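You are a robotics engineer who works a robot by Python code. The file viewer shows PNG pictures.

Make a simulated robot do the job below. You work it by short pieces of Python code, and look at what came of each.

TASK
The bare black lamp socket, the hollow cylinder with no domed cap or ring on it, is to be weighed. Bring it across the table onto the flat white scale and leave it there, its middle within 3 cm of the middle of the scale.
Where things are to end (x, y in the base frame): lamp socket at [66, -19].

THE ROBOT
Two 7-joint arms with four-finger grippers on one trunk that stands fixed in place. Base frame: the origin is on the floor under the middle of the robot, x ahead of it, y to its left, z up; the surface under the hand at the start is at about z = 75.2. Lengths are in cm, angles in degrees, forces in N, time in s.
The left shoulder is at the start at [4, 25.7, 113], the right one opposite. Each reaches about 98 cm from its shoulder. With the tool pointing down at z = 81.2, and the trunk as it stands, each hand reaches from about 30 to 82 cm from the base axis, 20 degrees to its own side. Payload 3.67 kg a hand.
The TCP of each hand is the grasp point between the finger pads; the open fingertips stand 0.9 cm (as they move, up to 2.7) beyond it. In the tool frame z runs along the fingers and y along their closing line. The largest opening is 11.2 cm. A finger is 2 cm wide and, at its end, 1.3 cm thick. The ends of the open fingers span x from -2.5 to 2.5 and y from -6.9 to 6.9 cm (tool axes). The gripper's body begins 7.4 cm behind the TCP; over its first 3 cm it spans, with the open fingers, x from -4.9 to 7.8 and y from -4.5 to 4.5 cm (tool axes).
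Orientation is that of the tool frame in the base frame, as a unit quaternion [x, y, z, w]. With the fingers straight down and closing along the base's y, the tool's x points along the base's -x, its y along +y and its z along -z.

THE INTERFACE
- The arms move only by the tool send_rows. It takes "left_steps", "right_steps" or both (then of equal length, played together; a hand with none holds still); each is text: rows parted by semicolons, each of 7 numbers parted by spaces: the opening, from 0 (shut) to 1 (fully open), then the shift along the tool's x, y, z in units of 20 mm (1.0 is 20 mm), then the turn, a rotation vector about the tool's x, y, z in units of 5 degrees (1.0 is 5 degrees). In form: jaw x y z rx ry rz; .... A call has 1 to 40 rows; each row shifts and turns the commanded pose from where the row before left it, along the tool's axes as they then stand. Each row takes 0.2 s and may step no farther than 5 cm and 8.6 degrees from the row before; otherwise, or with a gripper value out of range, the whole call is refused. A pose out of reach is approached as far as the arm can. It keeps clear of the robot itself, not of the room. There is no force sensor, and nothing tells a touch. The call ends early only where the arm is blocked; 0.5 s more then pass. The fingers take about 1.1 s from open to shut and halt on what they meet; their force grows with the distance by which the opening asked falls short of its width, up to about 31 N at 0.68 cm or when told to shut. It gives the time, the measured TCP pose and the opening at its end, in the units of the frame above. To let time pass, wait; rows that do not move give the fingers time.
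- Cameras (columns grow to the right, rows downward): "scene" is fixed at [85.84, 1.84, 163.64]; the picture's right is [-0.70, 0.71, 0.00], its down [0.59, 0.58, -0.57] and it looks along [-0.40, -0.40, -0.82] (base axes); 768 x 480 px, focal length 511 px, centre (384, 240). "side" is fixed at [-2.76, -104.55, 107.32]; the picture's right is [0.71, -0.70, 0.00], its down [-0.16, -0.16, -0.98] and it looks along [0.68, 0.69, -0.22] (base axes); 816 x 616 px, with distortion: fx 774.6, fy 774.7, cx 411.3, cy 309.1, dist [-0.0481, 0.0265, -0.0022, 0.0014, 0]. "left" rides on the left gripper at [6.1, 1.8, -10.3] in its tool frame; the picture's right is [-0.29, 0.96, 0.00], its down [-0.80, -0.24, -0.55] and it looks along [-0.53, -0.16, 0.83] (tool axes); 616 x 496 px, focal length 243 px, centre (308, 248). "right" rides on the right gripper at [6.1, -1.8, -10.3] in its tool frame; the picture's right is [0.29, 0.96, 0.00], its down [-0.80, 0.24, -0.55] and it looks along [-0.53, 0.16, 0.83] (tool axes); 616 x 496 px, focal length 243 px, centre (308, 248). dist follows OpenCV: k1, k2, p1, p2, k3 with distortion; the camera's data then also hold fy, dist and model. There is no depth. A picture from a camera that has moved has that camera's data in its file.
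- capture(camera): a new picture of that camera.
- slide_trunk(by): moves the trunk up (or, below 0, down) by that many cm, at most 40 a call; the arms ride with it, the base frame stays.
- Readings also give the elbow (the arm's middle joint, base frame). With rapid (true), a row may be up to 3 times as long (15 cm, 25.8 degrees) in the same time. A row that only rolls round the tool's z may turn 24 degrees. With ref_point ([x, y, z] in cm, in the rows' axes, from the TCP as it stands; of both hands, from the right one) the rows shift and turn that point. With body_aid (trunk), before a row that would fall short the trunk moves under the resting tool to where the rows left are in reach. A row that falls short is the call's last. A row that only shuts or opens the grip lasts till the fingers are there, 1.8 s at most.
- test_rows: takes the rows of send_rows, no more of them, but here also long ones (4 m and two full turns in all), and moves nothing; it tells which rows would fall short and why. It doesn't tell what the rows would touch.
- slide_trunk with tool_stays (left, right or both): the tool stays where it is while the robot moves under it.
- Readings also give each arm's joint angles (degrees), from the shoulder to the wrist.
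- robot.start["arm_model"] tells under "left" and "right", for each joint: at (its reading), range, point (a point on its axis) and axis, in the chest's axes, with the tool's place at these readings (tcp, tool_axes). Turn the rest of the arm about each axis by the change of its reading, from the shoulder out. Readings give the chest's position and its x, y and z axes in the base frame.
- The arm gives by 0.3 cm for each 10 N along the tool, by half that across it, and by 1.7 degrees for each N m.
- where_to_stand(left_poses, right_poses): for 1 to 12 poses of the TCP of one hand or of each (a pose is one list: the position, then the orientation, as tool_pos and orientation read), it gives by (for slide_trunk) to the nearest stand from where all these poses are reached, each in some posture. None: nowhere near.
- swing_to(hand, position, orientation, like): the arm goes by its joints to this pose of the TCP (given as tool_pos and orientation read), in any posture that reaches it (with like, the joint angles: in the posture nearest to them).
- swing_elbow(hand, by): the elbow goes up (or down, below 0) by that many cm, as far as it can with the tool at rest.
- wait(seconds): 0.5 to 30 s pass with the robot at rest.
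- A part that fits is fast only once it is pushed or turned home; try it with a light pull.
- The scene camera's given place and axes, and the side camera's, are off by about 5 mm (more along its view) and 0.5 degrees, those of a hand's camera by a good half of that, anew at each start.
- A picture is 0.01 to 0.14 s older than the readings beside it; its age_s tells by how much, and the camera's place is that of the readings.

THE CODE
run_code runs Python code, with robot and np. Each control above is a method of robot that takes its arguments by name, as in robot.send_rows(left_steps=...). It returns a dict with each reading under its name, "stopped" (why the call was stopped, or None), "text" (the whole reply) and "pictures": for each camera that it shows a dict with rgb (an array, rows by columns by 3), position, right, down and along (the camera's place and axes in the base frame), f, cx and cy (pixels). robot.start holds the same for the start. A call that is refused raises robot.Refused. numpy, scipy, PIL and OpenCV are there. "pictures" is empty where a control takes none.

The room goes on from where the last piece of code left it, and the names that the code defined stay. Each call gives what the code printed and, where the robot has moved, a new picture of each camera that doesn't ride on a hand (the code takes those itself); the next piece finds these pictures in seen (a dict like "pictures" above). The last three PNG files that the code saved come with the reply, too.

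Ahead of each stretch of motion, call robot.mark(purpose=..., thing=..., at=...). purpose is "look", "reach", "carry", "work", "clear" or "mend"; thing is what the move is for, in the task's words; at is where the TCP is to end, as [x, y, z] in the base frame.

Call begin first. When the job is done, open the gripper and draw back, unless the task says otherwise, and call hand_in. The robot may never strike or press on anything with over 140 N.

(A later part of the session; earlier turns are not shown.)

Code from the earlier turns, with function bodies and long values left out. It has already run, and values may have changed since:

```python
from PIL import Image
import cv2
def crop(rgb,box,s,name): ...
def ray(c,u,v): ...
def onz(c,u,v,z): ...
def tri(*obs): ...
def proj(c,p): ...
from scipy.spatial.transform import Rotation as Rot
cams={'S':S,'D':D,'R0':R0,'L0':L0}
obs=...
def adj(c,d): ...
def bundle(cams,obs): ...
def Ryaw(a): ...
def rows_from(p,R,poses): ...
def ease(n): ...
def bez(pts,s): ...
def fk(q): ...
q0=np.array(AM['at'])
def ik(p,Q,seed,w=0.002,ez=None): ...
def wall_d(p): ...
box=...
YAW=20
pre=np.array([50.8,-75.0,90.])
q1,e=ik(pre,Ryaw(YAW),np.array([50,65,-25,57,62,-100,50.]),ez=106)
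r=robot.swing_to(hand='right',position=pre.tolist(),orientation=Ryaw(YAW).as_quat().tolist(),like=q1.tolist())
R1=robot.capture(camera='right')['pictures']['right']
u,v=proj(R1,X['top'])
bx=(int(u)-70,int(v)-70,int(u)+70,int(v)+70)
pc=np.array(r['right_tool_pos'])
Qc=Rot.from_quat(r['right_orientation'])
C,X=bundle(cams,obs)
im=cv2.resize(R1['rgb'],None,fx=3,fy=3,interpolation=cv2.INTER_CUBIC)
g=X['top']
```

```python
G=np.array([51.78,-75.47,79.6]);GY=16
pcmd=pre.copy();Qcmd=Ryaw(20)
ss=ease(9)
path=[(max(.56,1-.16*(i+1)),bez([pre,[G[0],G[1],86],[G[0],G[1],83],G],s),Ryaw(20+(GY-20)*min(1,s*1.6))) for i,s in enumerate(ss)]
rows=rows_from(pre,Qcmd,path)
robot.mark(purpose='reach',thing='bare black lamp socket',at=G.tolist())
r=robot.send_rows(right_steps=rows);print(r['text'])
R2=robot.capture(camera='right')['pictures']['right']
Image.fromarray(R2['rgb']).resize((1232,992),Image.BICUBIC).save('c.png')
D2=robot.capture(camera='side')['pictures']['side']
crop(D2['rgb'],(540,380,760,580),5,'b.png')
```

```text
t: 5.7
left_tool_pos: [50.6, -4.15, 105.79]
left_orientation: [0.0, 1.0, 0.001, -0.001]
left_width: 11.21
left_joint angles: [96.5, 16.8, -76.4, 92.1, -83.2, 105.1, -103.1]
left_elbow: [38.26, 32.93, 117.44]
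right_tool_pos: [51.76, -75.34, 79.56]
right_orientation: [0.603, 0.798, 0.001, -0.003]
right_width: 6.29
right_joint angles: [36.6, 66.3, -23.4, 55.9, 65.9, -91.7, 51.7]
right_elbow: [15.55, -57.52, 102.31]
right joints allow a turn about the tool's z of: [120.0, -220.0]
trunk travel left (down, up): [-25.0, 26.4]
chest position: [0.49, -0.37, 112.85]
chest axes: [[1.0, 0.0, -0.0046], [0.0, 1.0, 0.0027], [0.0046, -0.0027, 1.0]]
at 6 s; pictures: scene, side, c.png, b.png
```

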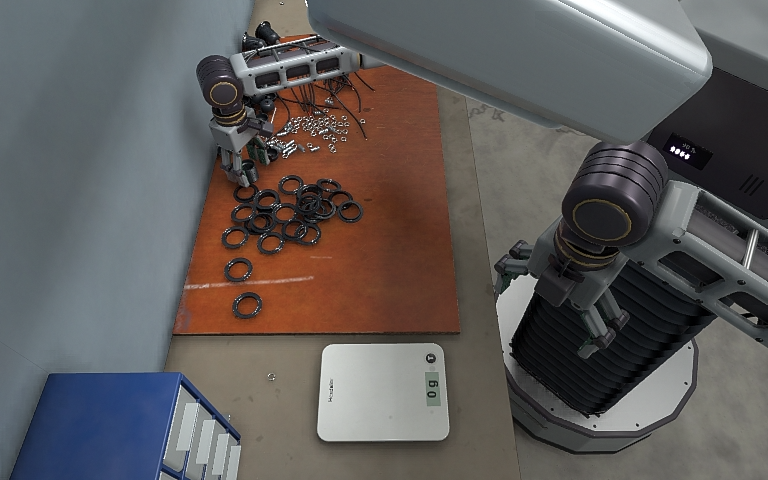

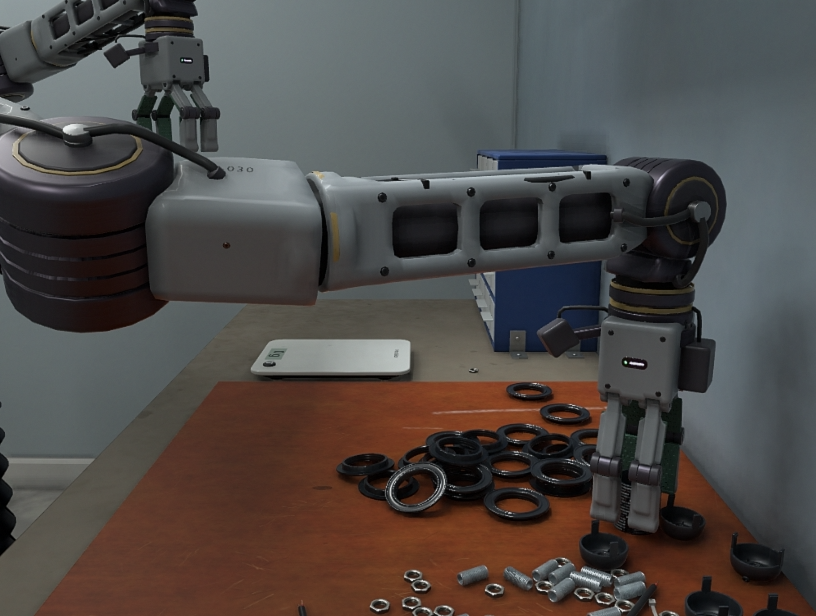

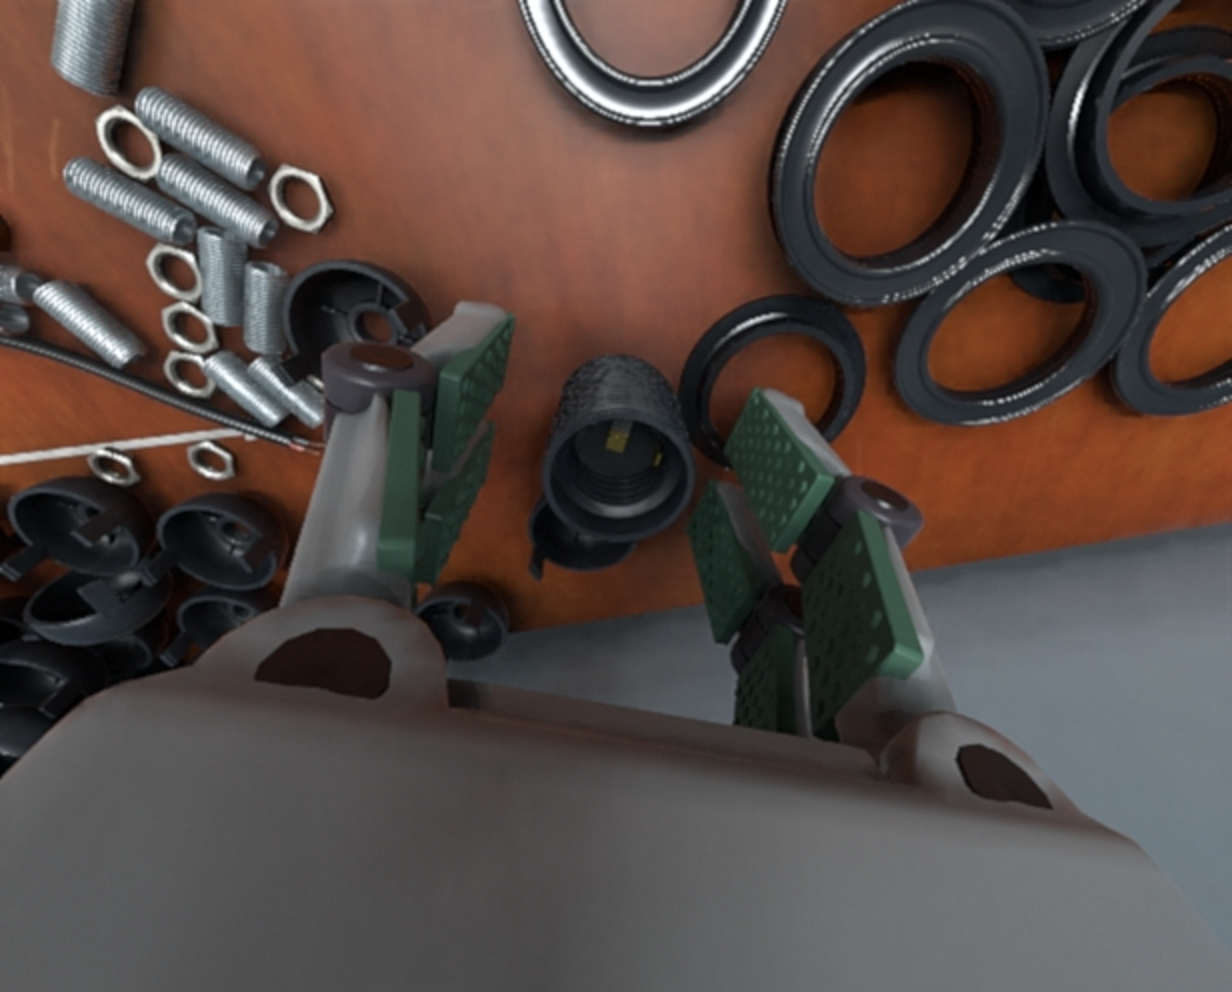

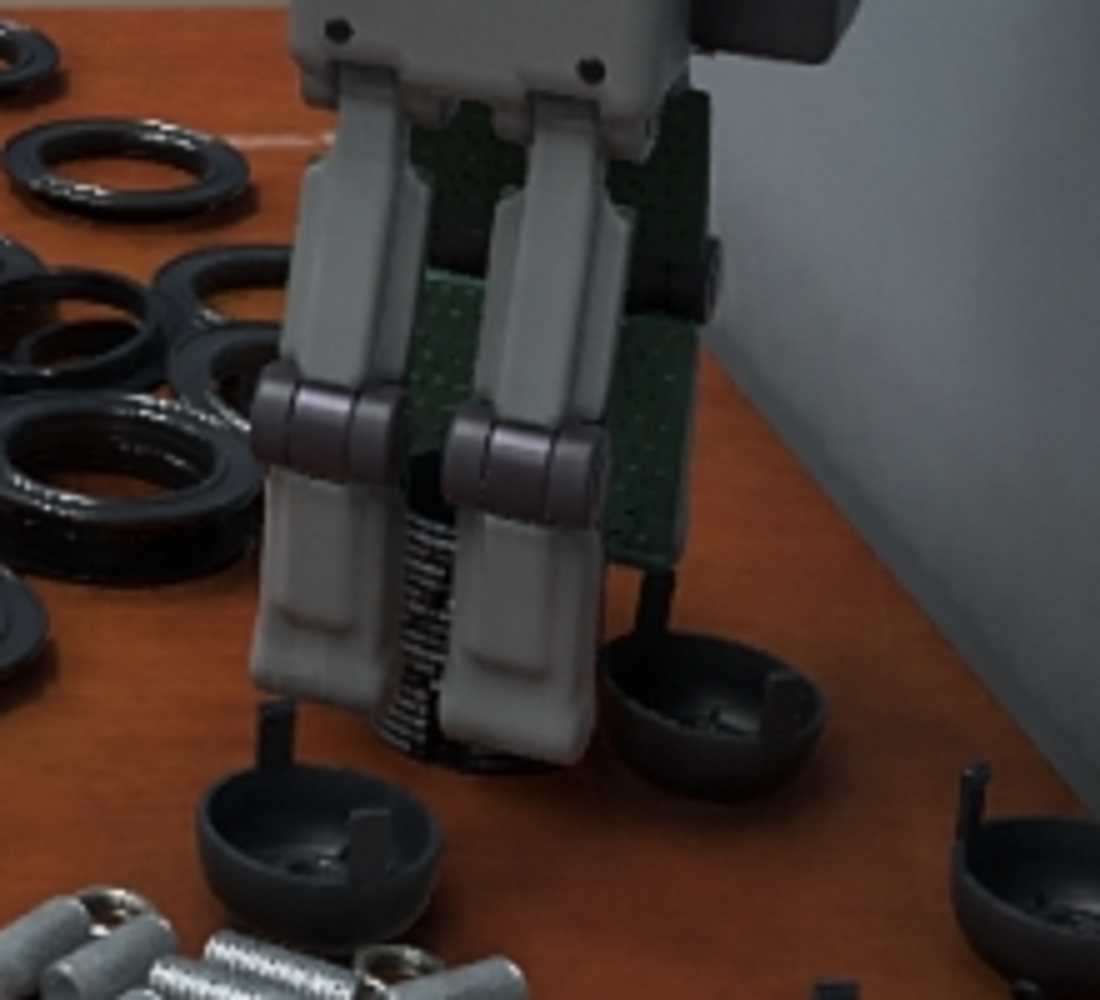

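```python
pc=np.array(r['right_tool_pos']);Qc=Rot.from_quat(r['right_orientation'])
t=onz(R2,618/2-.5,474/2-.5,79.47);print(t,Qc.inv().apply(t-pc))
for px in ((514,316),(761,390),(724,447),(713,481),(688,528),(492,423)):
    print(px,Qc.inv().apply(onz(R2,px[0]/2-.5,px[1]/2-.5,79.56-2.45)-pc))
T=np.array([65.8,-19.0,80.5]);TY=55
def carry_path(j):
    A=np.array([G[0]-.1,G[1]+.4,83.]);path=[(j,G+(A-G)*s,Ryaw(GY)) for s in (.15,.5,1)]
    B=T+[0,0,3.0]
    n=20;tt=np.arange(1,n+1)/n;ss=.45*tt+.55*(tt*tt*(3-2*tt))
    for s in ss:
        path.append((j,bez([A,A+[0,0,9],[57,-55,91],[T[0],T[1]-8,91],B+[0,0,5],B],s),Ryaw(GY+(TY-GY)*s*s*(3-2*s))))
    return path
cp=carry_path(0)
pp=np.array([G]+[p for _,p,_ in cp]);print(np.c_[pp[1:],np.linalg.norm(np.diff(pp,axis=0),axis=1)])
print(robot.test_rows(right_steps=rows_from(G,Ryaw(GY),cp+[(0,T,Ryaw(TY))]))['text'])
```

```text
[ 51.77 -75.27  79.47] [0.06 0.03 0.09]
(514, 316) [ 2.37 -3.4   2.47]
(761, 390) [2.4  3.42 2.46]
(724, 447) [0.5  3.16 2.45]
(713, 481) [-0.68  3.31  2.44]
(688, 528) [-2.58  3.24  2.43]
(492, 423) [-0.71 -3.48  2.45]
[[ 51.77 -75.41  80.11   0.51]
 [ 51.73 -75.27  81.3    1.2 ]
 [ 51.68 -75.07  83.     1.71]
 [ 51.72 -74.93  84.12   1.13]
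 [ 51.87 -74.37  85.38   1.38]
 [ 52.2  -73.16  86.63   1.77]
 [ 52.75 -71.14  87.78   2.39]
 [ 53.56 -68.22  88.74   3.18]
 [ 54.62 -64.4   89.5    4.04]
 [ 55.91 -59.77  90.02   4.83]
 [ 57.36 -54.52  90.31   5.45]
 [ 58.89 -48.92  90.39   5.81]
 [ 60.4  -43.26  90.28   5.86]
 [ 61.81 -37.85  90.     5.6 ]
 [ 63.04 -32.94  89.56   5.08]
 [ 64.03 -28.73  88.98   4.36]
 [ 64.77 -25.35  88.29   3.54]
 [ 65.27 -22.8   87.5    2.72]
 [ 65.57 -21.03  86.65   1.99]
 [ 65.72 -19.92  85.77   1.42]
 [ 65.78 -19.32  84.92   1.04]
 [ 65.8  -19.06  84.14   0.82]
 [ 65.8  -19.    83.5    0.65]]
every row is in reach
at 6 s; pictures: scene, side
```

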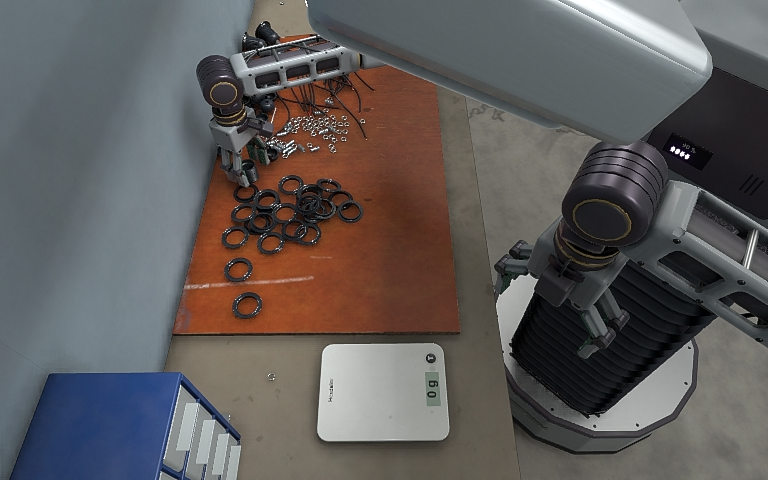

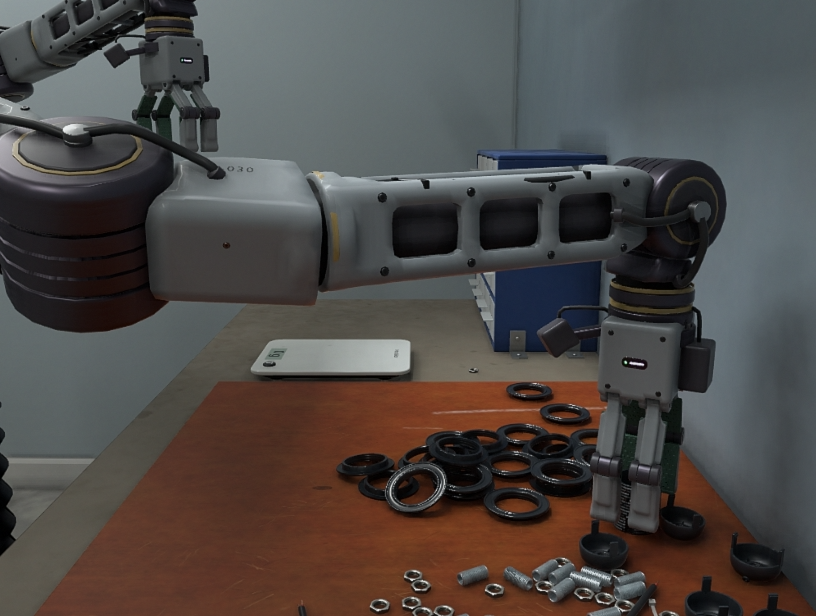

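```python
J=0.28
robot.mark(purpose='reach',thing='bare black lamp socket',at=G.tolist())
r=robot.send_rows(right_steps=f'{J} 0 0 0 0 0 0');print(r['text'])
R3=robot.capture(camera='right')['pictures']['right']
crop(R3['rgb'],(200,120,440,330),4,'c.png')
```

```text
t: 6.5
left_tool_pos: [50.59, -4.15, 105.79]
left_orientation: [0.0, 1.0, 0.001, -0.001]
left_width: 11.21
left_joint angles: [96.5, 16.8, -76.4, 92.0, -83.2, 105.1, -103.1]
left_elbow: [38.12, 32.96, 117.64]
right_tool_pos: [51.78, -75.31, 79.57]
right_orientation: [0.602, 0.798, 0.0, 0.002]
right_width: 3.65
right_joint angles: [36.1, 66.6, -23.3, 56.5, 66.1, -91.3, 52.1]
right_elbow: [15.35, -57.33, 102.61]
right joints allow a turn about the tool's z of: [120.0, -220.0]
trunk travel left (down, up): [-25.0, 26.4]
chest position: [0.49, -0.36, 112.85]
chest axes: [[1.0, 0.0, -0.0045], [0.0, 1.0, 0.0027], [0.0045, -0.0027, 1.0]]
at 7 s; pictures: scene, side, c.png
```

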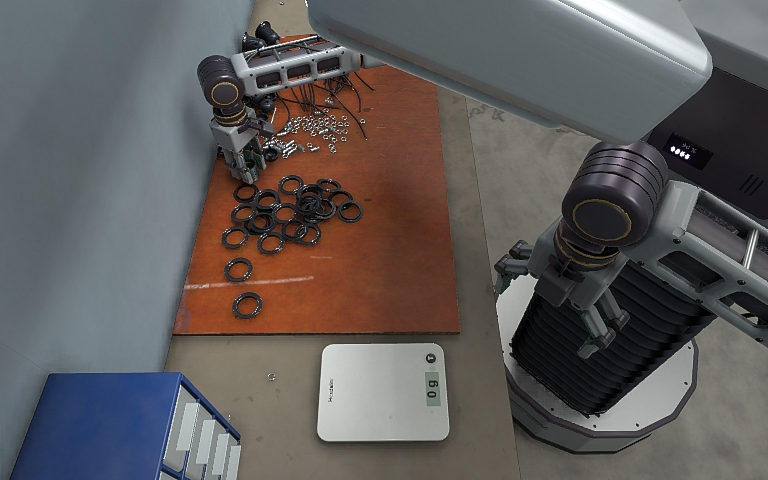

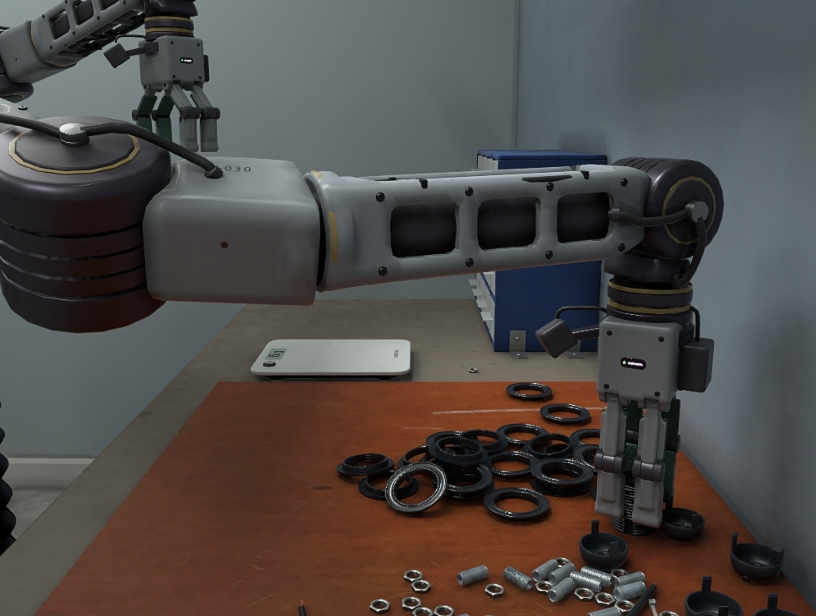

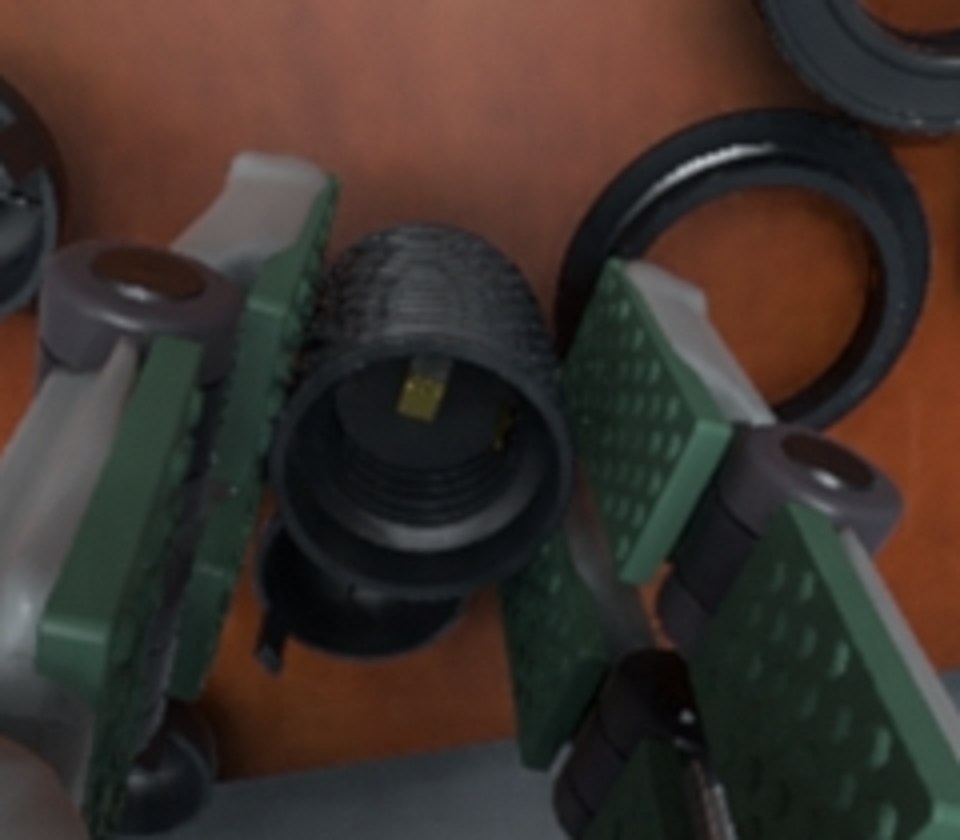

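```python
def carry_path(j):
    A=np.array([G[0]-.1,G[1]+.4,83.]);path=[(j,G+(A-G)*s,Ryaw(GY)) for s in (.17,.55,1)]
    B=np.array([T[0],T[1],82.0])
    n=24;tt=np.arange(1,n+1)/n;ss=.55*tt+.45*(tt*tt*(3-2*tt))
    for s in ss:
        path.append((j,bez([A,A+[0,0,9],[57,-55,90],[T[0],T[1]-8,90],B+[0,0,5],B],s),Ryaw(GY+(TY-GY)*s*s*(3-2*s))))
    return path
cp=carry_path(J)
pp=np.array([G]+[p for _,p,_ in cp]);print(np.linalg.norm(np.diff(pp,axis=0),axis=1))
robot.mark(purpose='carry',thing='bare black lamp socket',at=T.tolist())
r=robot.send_rows(right_steps=rows_from(G,Ryaw(GY),cp));print(r['text'])
pcmd=cp[-1][1]
R4=robot.capture(camera='right')['pictures']['right']
Image.fromarray(R4['rgb']).resize((1232,992),Image.BICUBIC).save('c.png')
D4=robot.capture(camera='side')['pictures']['side']
crop(D4['rgb'],(240,270,420,400),6,'b.png')
L4=robot.capture(camera='left')['pictures']['left']
crop(L4['rgb'],(170,150,350,310),5,'a.png')
```

```text
[0.58 1.3  1.54 1.07 1.18 1.39 1.74 2.22 2.76 3.31 3.83 4.25 4.54 4.7  4.69 4.52 4.22 3.81 3.32 2.79 2.27 1.79 1.38 1.07 0.86 0.72 0.62]
t: 12.9
left_tool_pos: [50.6, -4.13, 105.79]
left_orientation: [0.0, 1.0, 0.001, -0.001]
left_width: 11.21
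left_joint angles: [96.5, 16.6, -76.5, 92.0, -83.2, 105.0, -102.9]
left_elbow: [38.57, 32.39, 117.52]
right_tool_pos: [65.85, -19.03, 82.07]
right_orientation: [0.302, 0.953, 0.0, -0.002]
right_width: 3.65
right_joint angles: [58.4, 29.2, -53.2, 78.6, 58.7, -102.0, 72.2]
right_elbow: [32.11, -40.43, 97.98]
right joints allow a turn about the tool's z of: [110.0, -250.0]
trunk travel left (down, up): [-25.0, 26.4]
chest position: [0.66, -0.03, 112.82]
chest axes: [[1.0, 0.0, -0.0054], [0.0, 1.0, 0.0008], [0.0054, -0.0008, 1.0]]
at 13 s; pictures: scene, side, c.png, b.png, a.png
```

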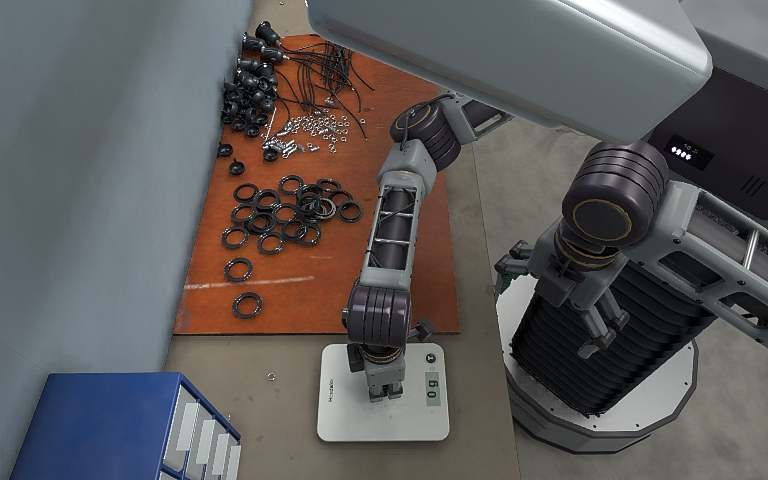

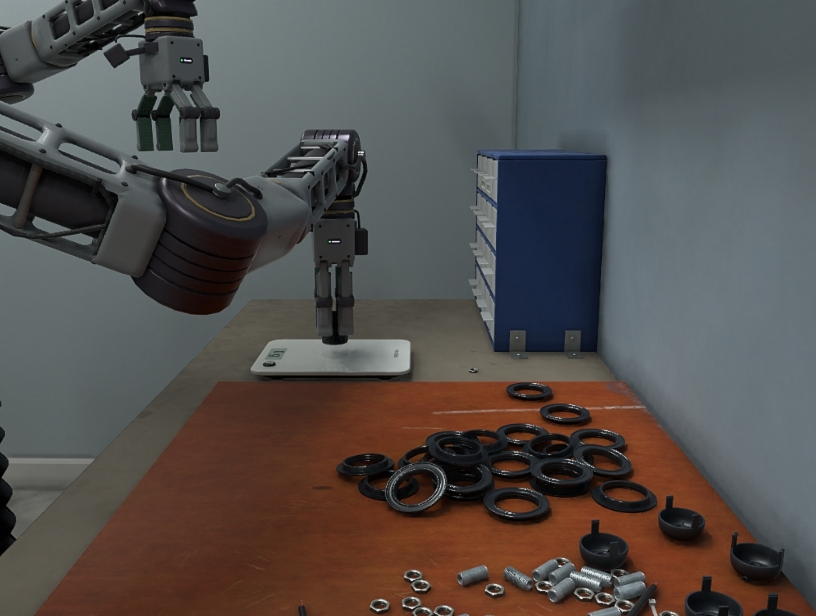

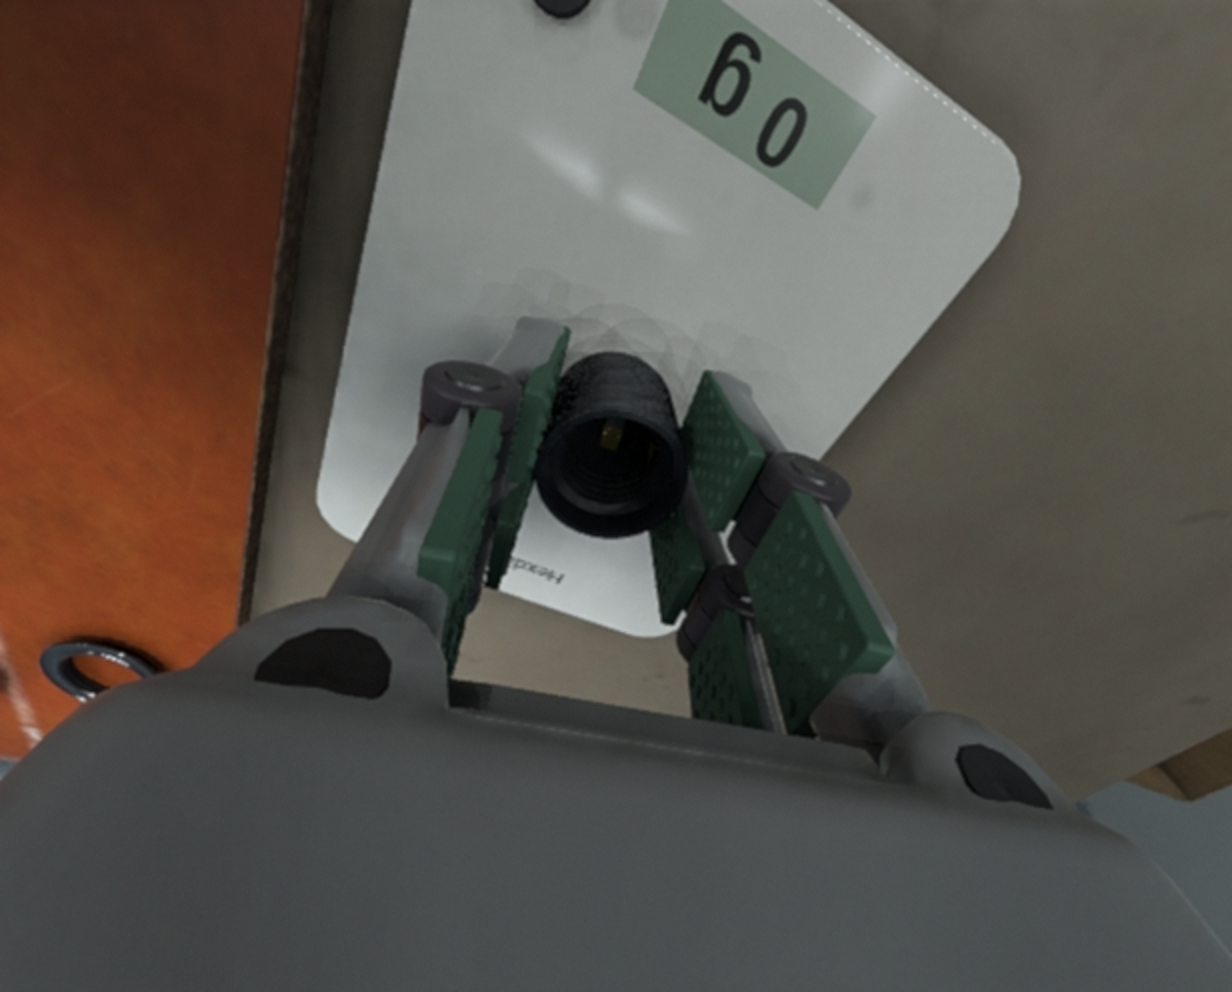

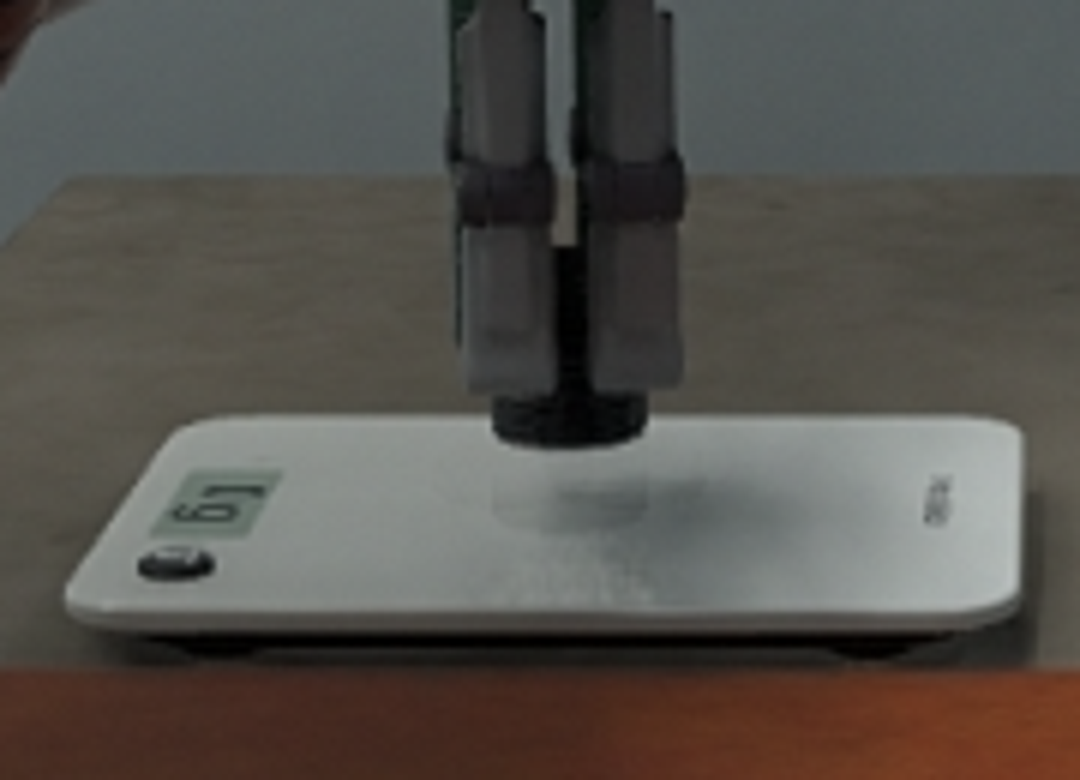

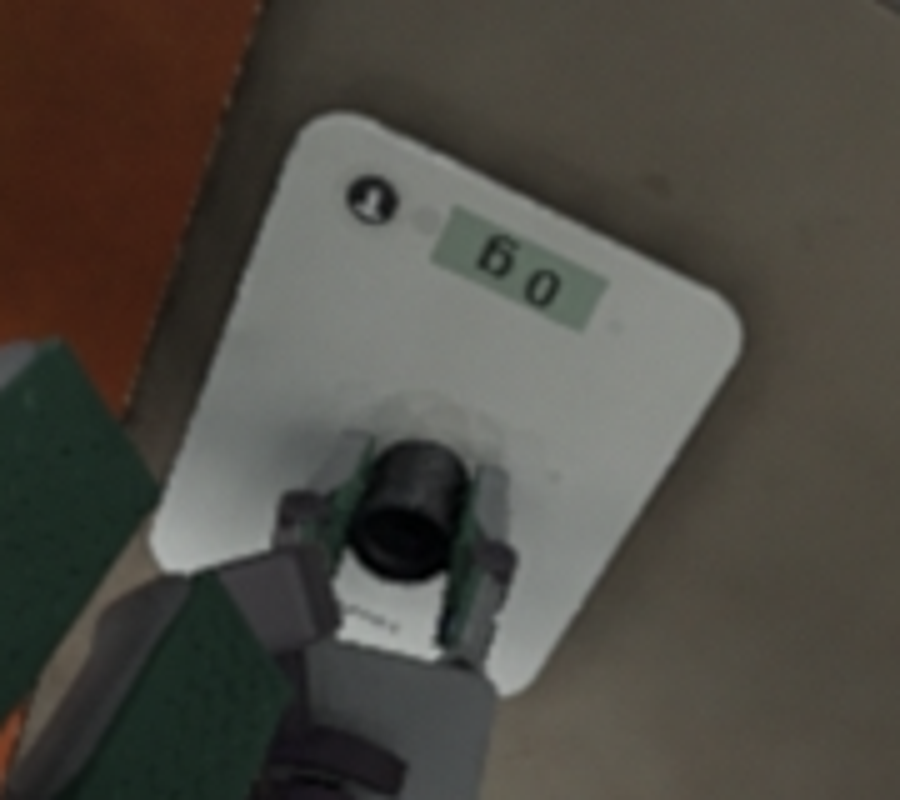

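```python
def cp_(x0,y0,s,u,v): return (x0+u/s-.5,y0+v/s-.5)
cams['R4']=R4;cams['L4']=L4
obs['d1']=[('R4',*cp_(0,0,2,634,88)),('L4',*cp_(170,150,5,430,262)),('S',*cp_(290,320,5,675,260)),('D',*cp_(240,270,6,247,538))]
obs['d2']=[('R4',*cp_(0,0,2,818,209)),('L4',*cp_(170,150,5,584,333)),('S',*cp_(290,320,5,686,430)),('D',*cp_(240,270,6,288,469))]
obs['d3']=[('R4',*cp_(0,0,2,875,117)),('L4',*cp_(170,150,5,609,280)),('S',*cp_(290,320,5,754,430)),('D',*cp_(240,270,6,192,469))]
obs['T'].append(('L4',*cp_(170,150,5,372,200)))
obs['held']=[('R4',*cp_(0,0,2,611,472)),('L4',*cp_(170,150,5,404,541))]
C,X=bundle(cams,obs)
for k in ('d1','d2','d3','T','spot','held','bc','top'): print(k,X[k])
pc=np.array(r['right_tool_pos'])
o,d=ray(C['D'],*cp_(240,270,6,570,449));h=np.linalg.norm(pc[:2]-o[:2])-1.9
print('bottom z',o[2]+d[2]*h/np.linalg.norm(d[:2]))
print('scale mid',np.mean([onz(C['S'],*p,76.1) for p in [(321.5,343.5),(443.5,342.5),(450,440.5),(316,440.5)]],0))
```

```text
cost 9.445043183528927
d1 [ 58.04 -16.07  76.05]
d2 [ 62.26 -11.84  76.05]
d3 [ 60.6  -10.21  76.05]
T [ 55.44 -17.03  76.15]
spot [ 67.9  -14.96  76.  ]
held [ 65.53 -19.19  81.75]
bc [ 47.57 -16.76  75.26]
top [ 51.73 -75.61  79.44]
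bottom z 77.79535184349194
scale mid [ 65.48 -19.14  76.1 ]
at 13 s; pictures: none, as the robot has not moved
```

```python
T=np.array([pcmd[0],pcmd[1],pcmd[2]-1.75])
path=[(J,pcmd+(T-pcmd)*s,Ryaw(TY)) for s in (.3,.62,.86,1)]
robot.mark(purpose='carry',thing='bare black lamp socket',at=T.tolist())
r=robot.send_rows(right_steps=rows_from(pcmd,Ryaw(TY),path));print(r['text'])
pcmd=T
R5=robot.capture(camera='right')['pictures']['right']
Image.fromarray(R5['rgb']).resize((1232,992),Image.BICUBIC).save('c.png')
D5=robot.capture(camera='side')['pictures']['side']
crop(D5['rgb'],(240,270,420,400),6,'b.png')
L5=robot.capture(camera='left')['pictures']['left']
crop(L5['rgb'],(170,150,350,310),5,'a.png')
```

```text
t: 14.1
left_tool_pos: [50.59, -4.13, 105.79]
left_orientation: [0.0, 1.0, 0.001, -0.001]
left_width: 11.21
left_joint angles: [96.5, 16.6, -76.5, 92.0, -83.2, 105.0, -102.9]
left_elbow: [38.57, 32.39, 117.52]
right_tool_pos: [65.96, -19.0, 80.13]
right_orientation: [0.302, 0.953, 0.0, -0.001]
right_width: 3.65
right_joint angles: [57.2, 29.0, -53.7, 77.9, 57.8, -100.3, 71.8]
right_elbow: [32.15, -40.4, 97.07]
right joints allow a turn about the tool's z of: [120.0, -250.0]
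trunk travel left (down, up): [-25.0, 26.4]
chest position: [0.66, -0.02, 112.82]
chest axes: [[1.0, 0.0, -0.0054], [0.0, 1.0, 0.0008], [0.0054, -0.0008, 1.0]]
at 14 s; pictures: scene, side, c.png, b.png, a.png
```

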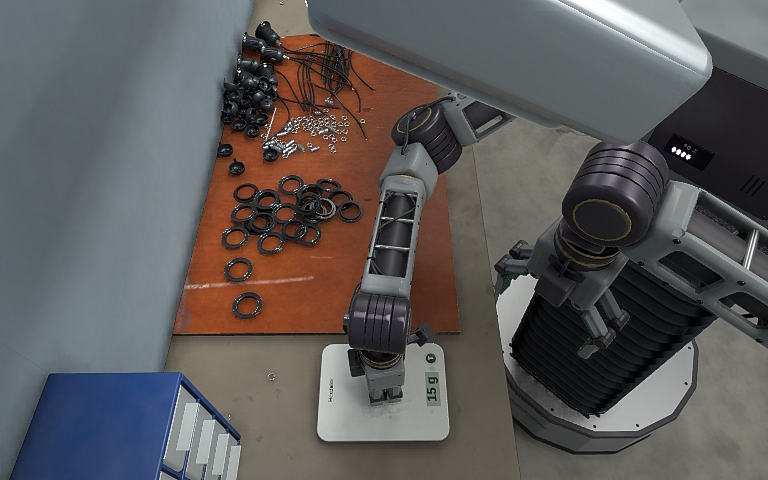

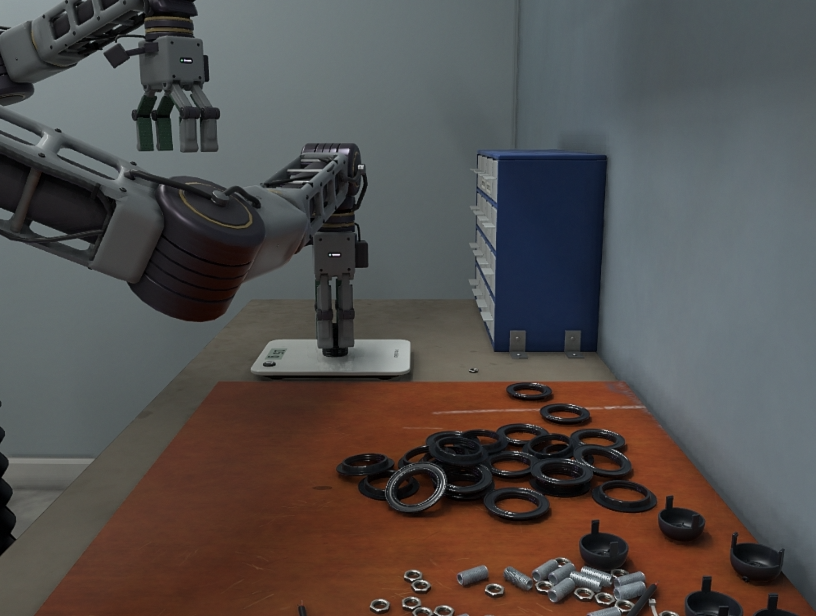

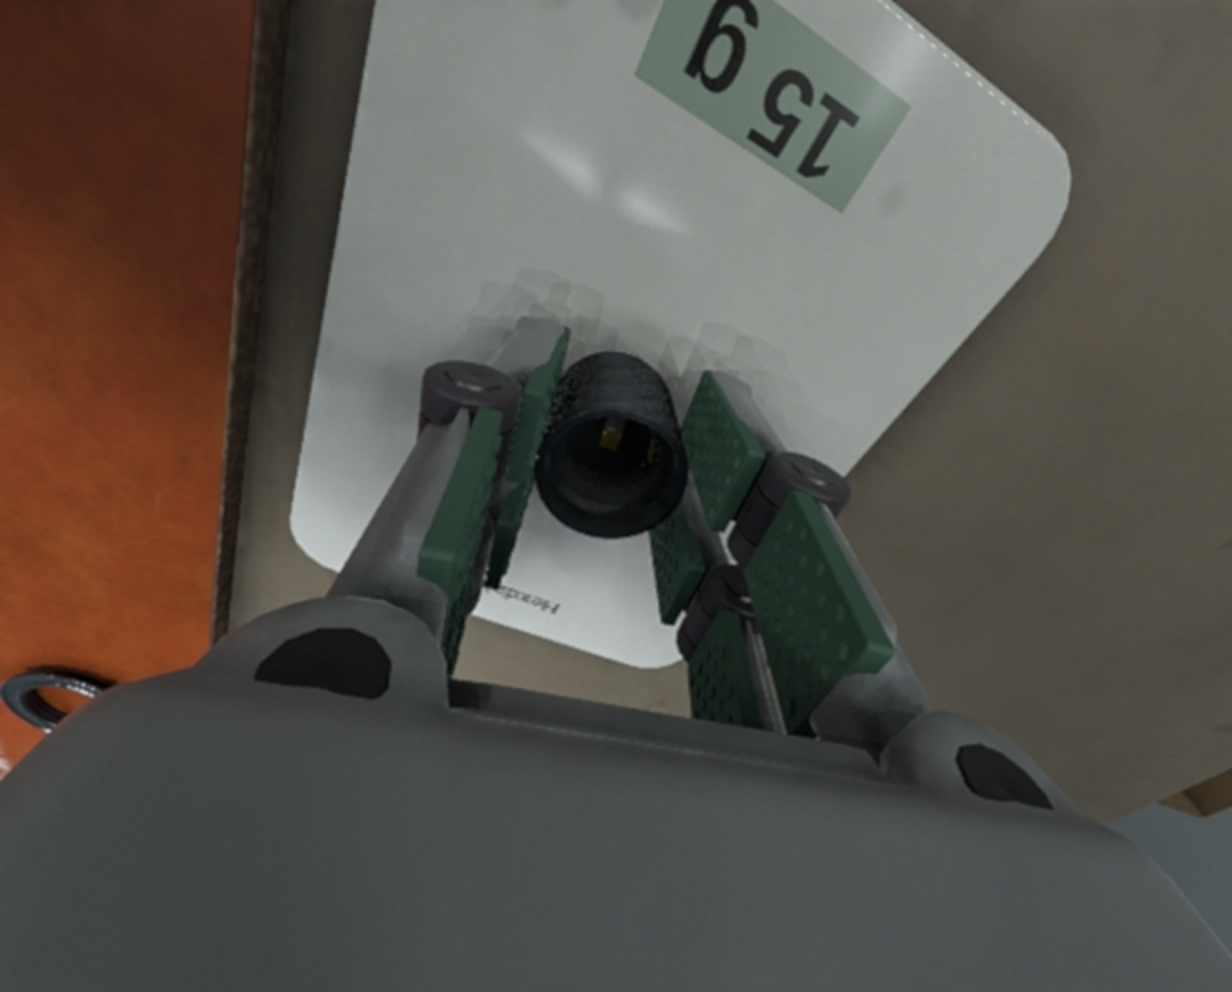

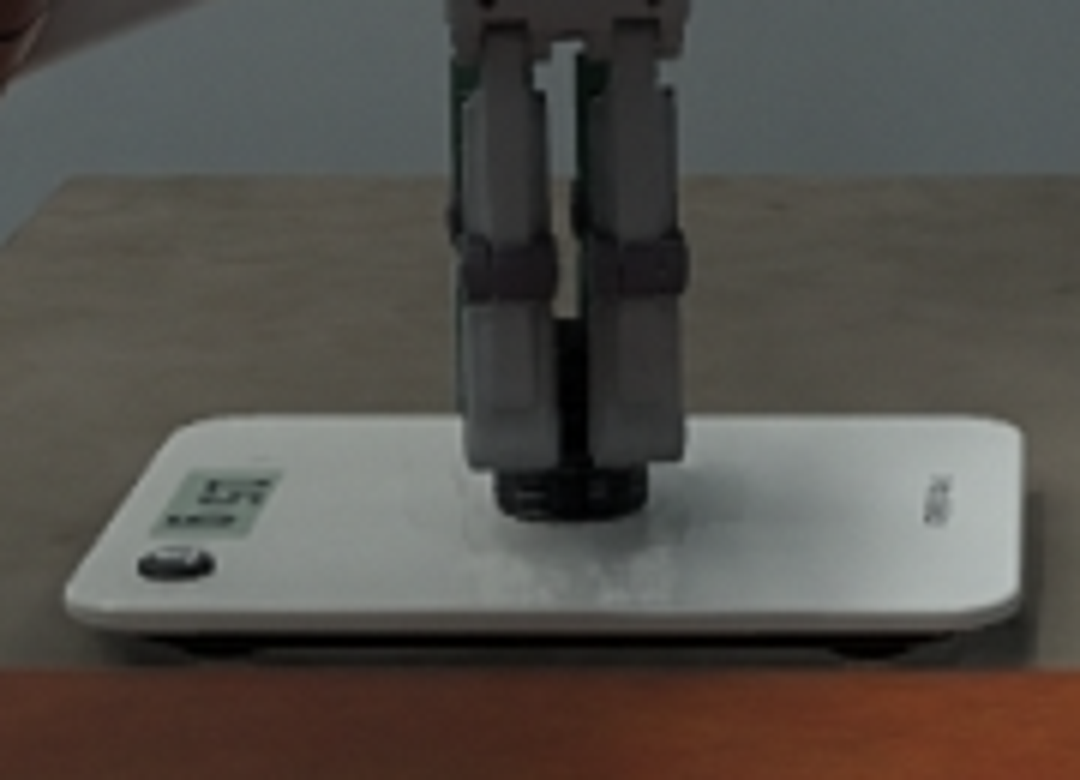

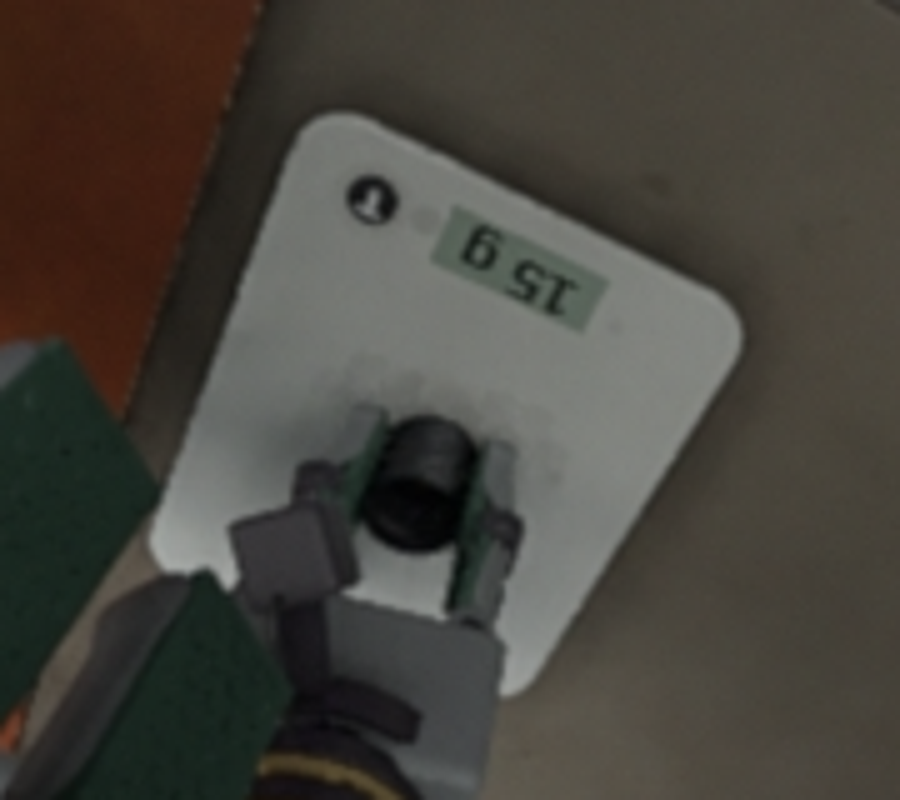

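```python
E=np.array([63.,-27.,95.])
path=[(.6,pcmd,Ryaw(TY))]+[(min(1,.7+.1*i),bez([pcmd,pcmd+[0,0,8],pcmd+[0,0,13],E],s),Ryaw(TY)) for i,s in enumerate(ease(10))]
rows=rows_from(pcmd,Ryaw(TY),path)
t=robot.test_rows(right_steps=rows)['text'];print(t)
if 'every row is in reach' in t:
    robot.mark(purpose='clear',thing='bare black lamp socket',at=E.tolist())
    r=robot.send_rows(right_steps=rows);print(r['text'])
S6=robot.capture(camera='scene')['pictures']['scene']
crop(S6['rgb'],(290,320,480,460),5,'c.png')
D6=robot.capture(camera='side')['pictures']['side']
crop(D6['rgb'],(240,270,420,400),6,'b.png')
L6=robot.capture(camera='left')['pictures']['left']
crop(L6['rgb'],(170,150,350,310),5,'a.png')
```

```text
every row is in reach
t: 17.8
left_tool_pos: [50.59, -4.15, 105.79]
left_orientation: [0.0, 1.0, 0.001, -0.001]
left_width: 11.21
left_joint angles: [96.4, 16.6, -76.5, 92.1, -83.3, 105.0, -102.9]
left_elbow: [38.57, 32.39, 117.52]
right_tool_pos: [63.01, -26.87, 94.98]
right_orientation: [0.302, 0.953, 0.0, -0.001]
right_width: 11.18
right_joint angles: [73.8, 44.6, -61.2, 87.8, 77.2, -106.3, 73.6]
right_elbow: [30.14, -48.34, 107.02]
right joints allow a turn about the tool's z of: [100.0, -240.0]
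trunk travel left (down, up): [-25.0, 26.4]
chest position: [0.69, -0.14, 112.85]
chest axes: [[1.0, 0.0, -0.0052], [0.0, 1.0, 0.0012], [0.0052, -0.0012, 1.0]]
at 18 s; pictures: scene, side, c.png, b.png, a.png
```

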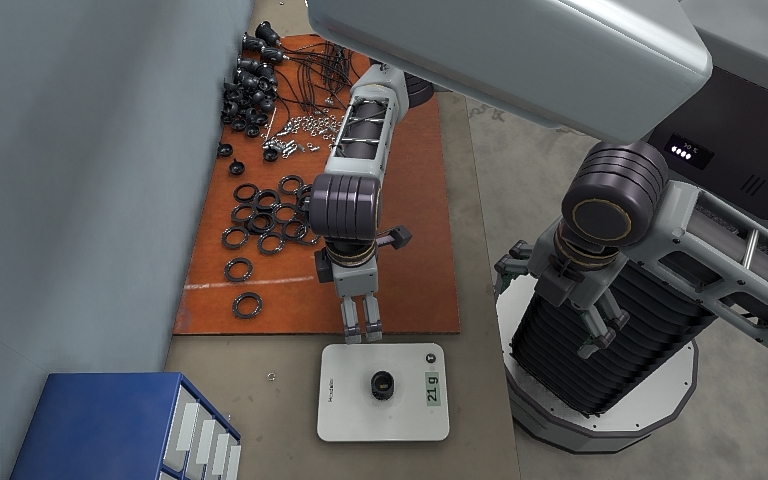

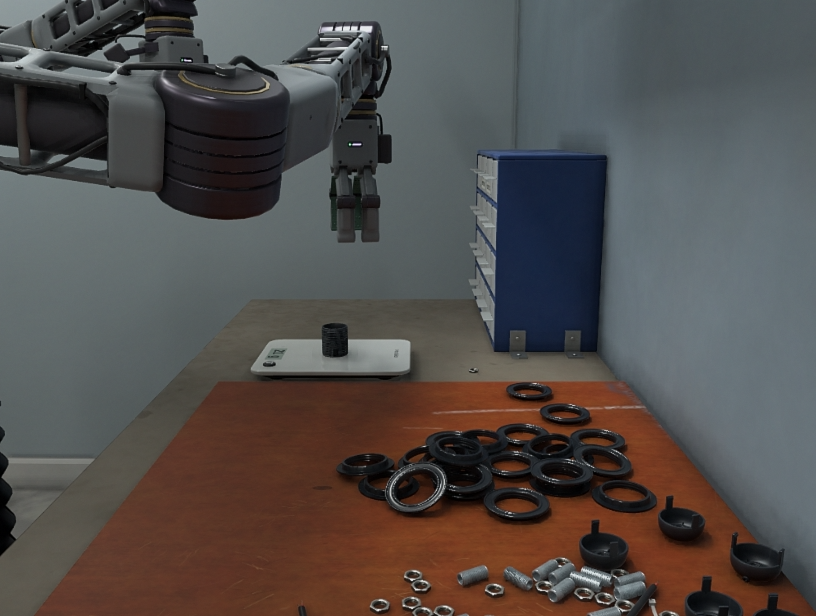

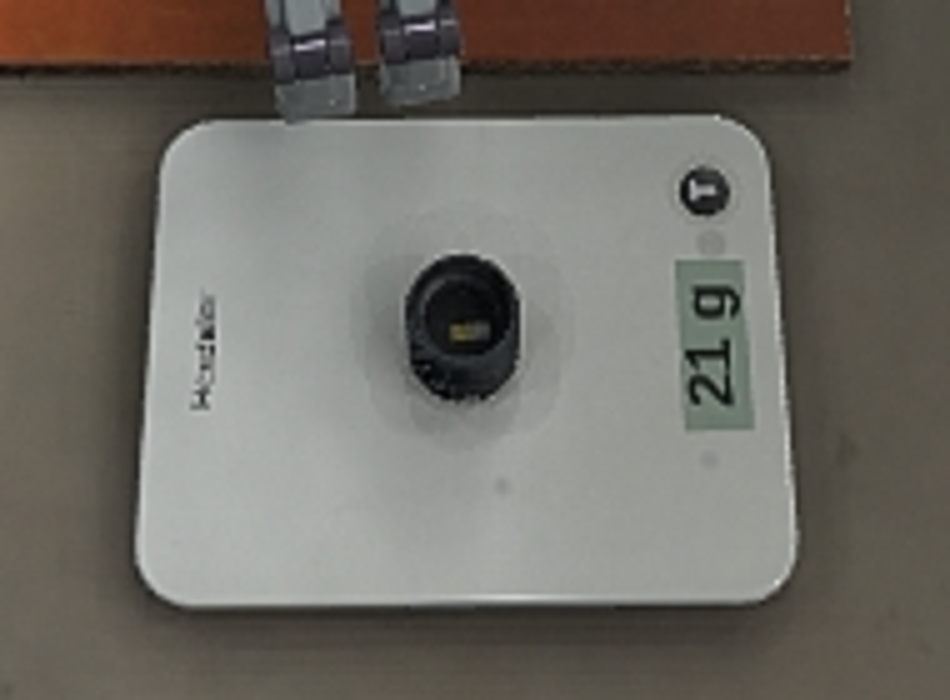

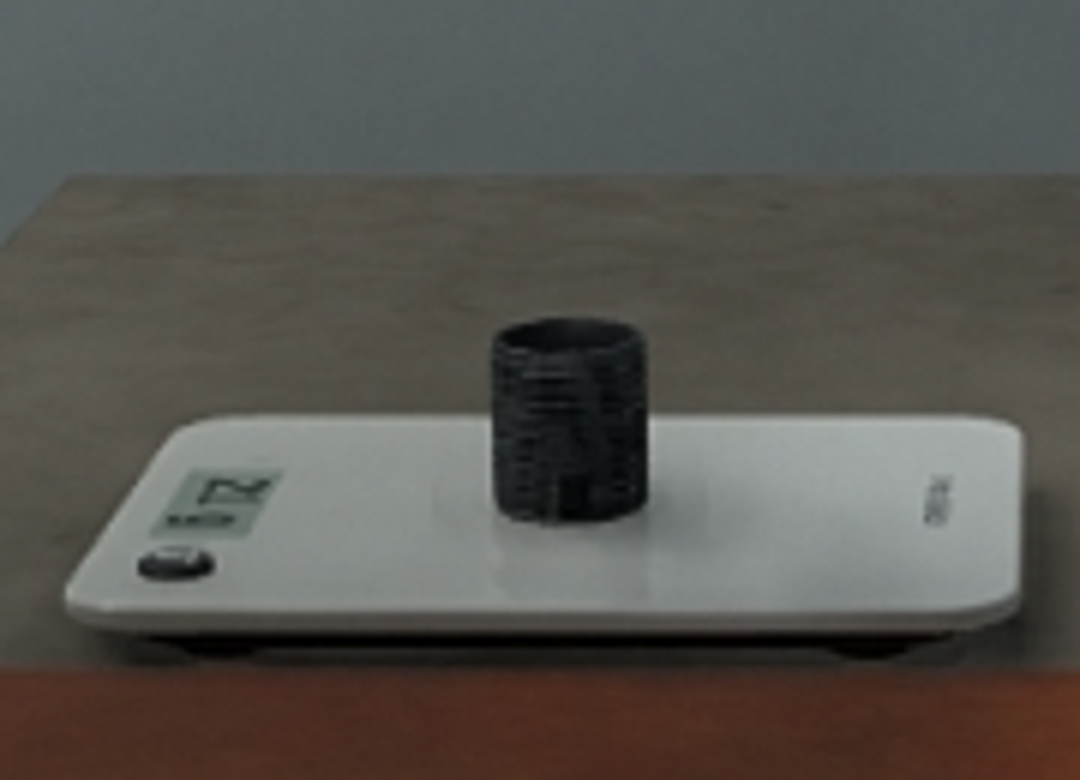

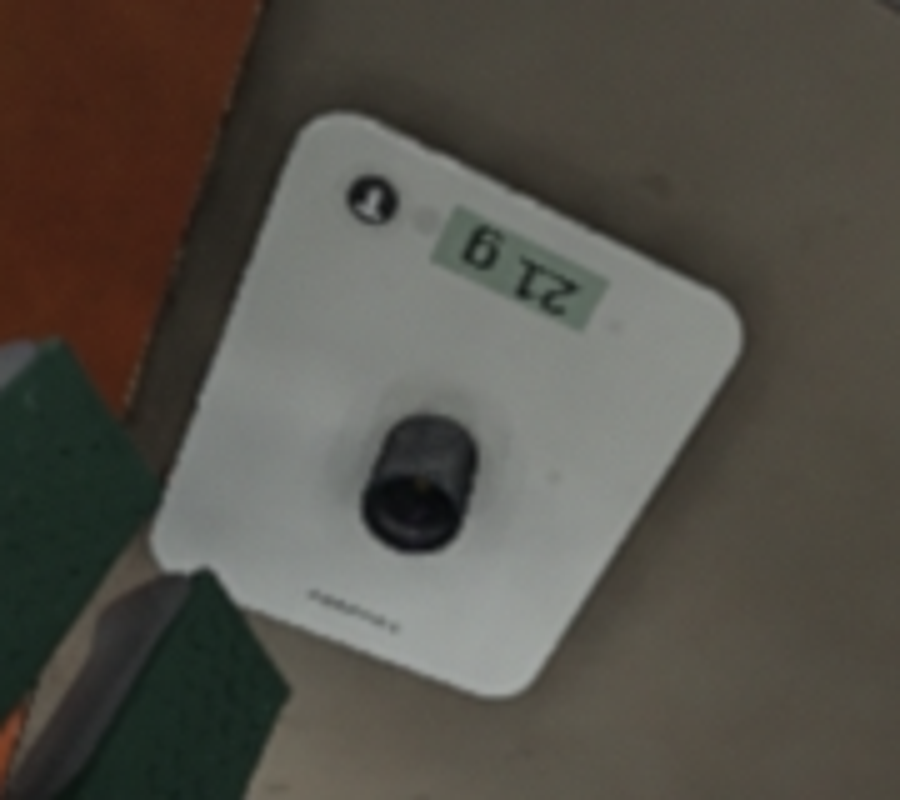

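```python
p,e=tri((C['S'],*cp_(290,320,5,463,305)),(C['D'],*cp_(240,270,6,570,336)),(C['L4'],*cp_(170,150,5,413,513)))
print(p,e,np.linalg.norm(p[:2]-[65.48,-19.14]),np.linalg.norm(p[:2]-[66,-19]))
```

```text
[ 65.47 -19.21  80.17] [0.05, 0.04, 0.08] 0.07071067811865576 0.5700877125495704
at 18 s; pictures: none, as the robot has not moved
```

Request:
hand_in()

```text
Handed in.
```

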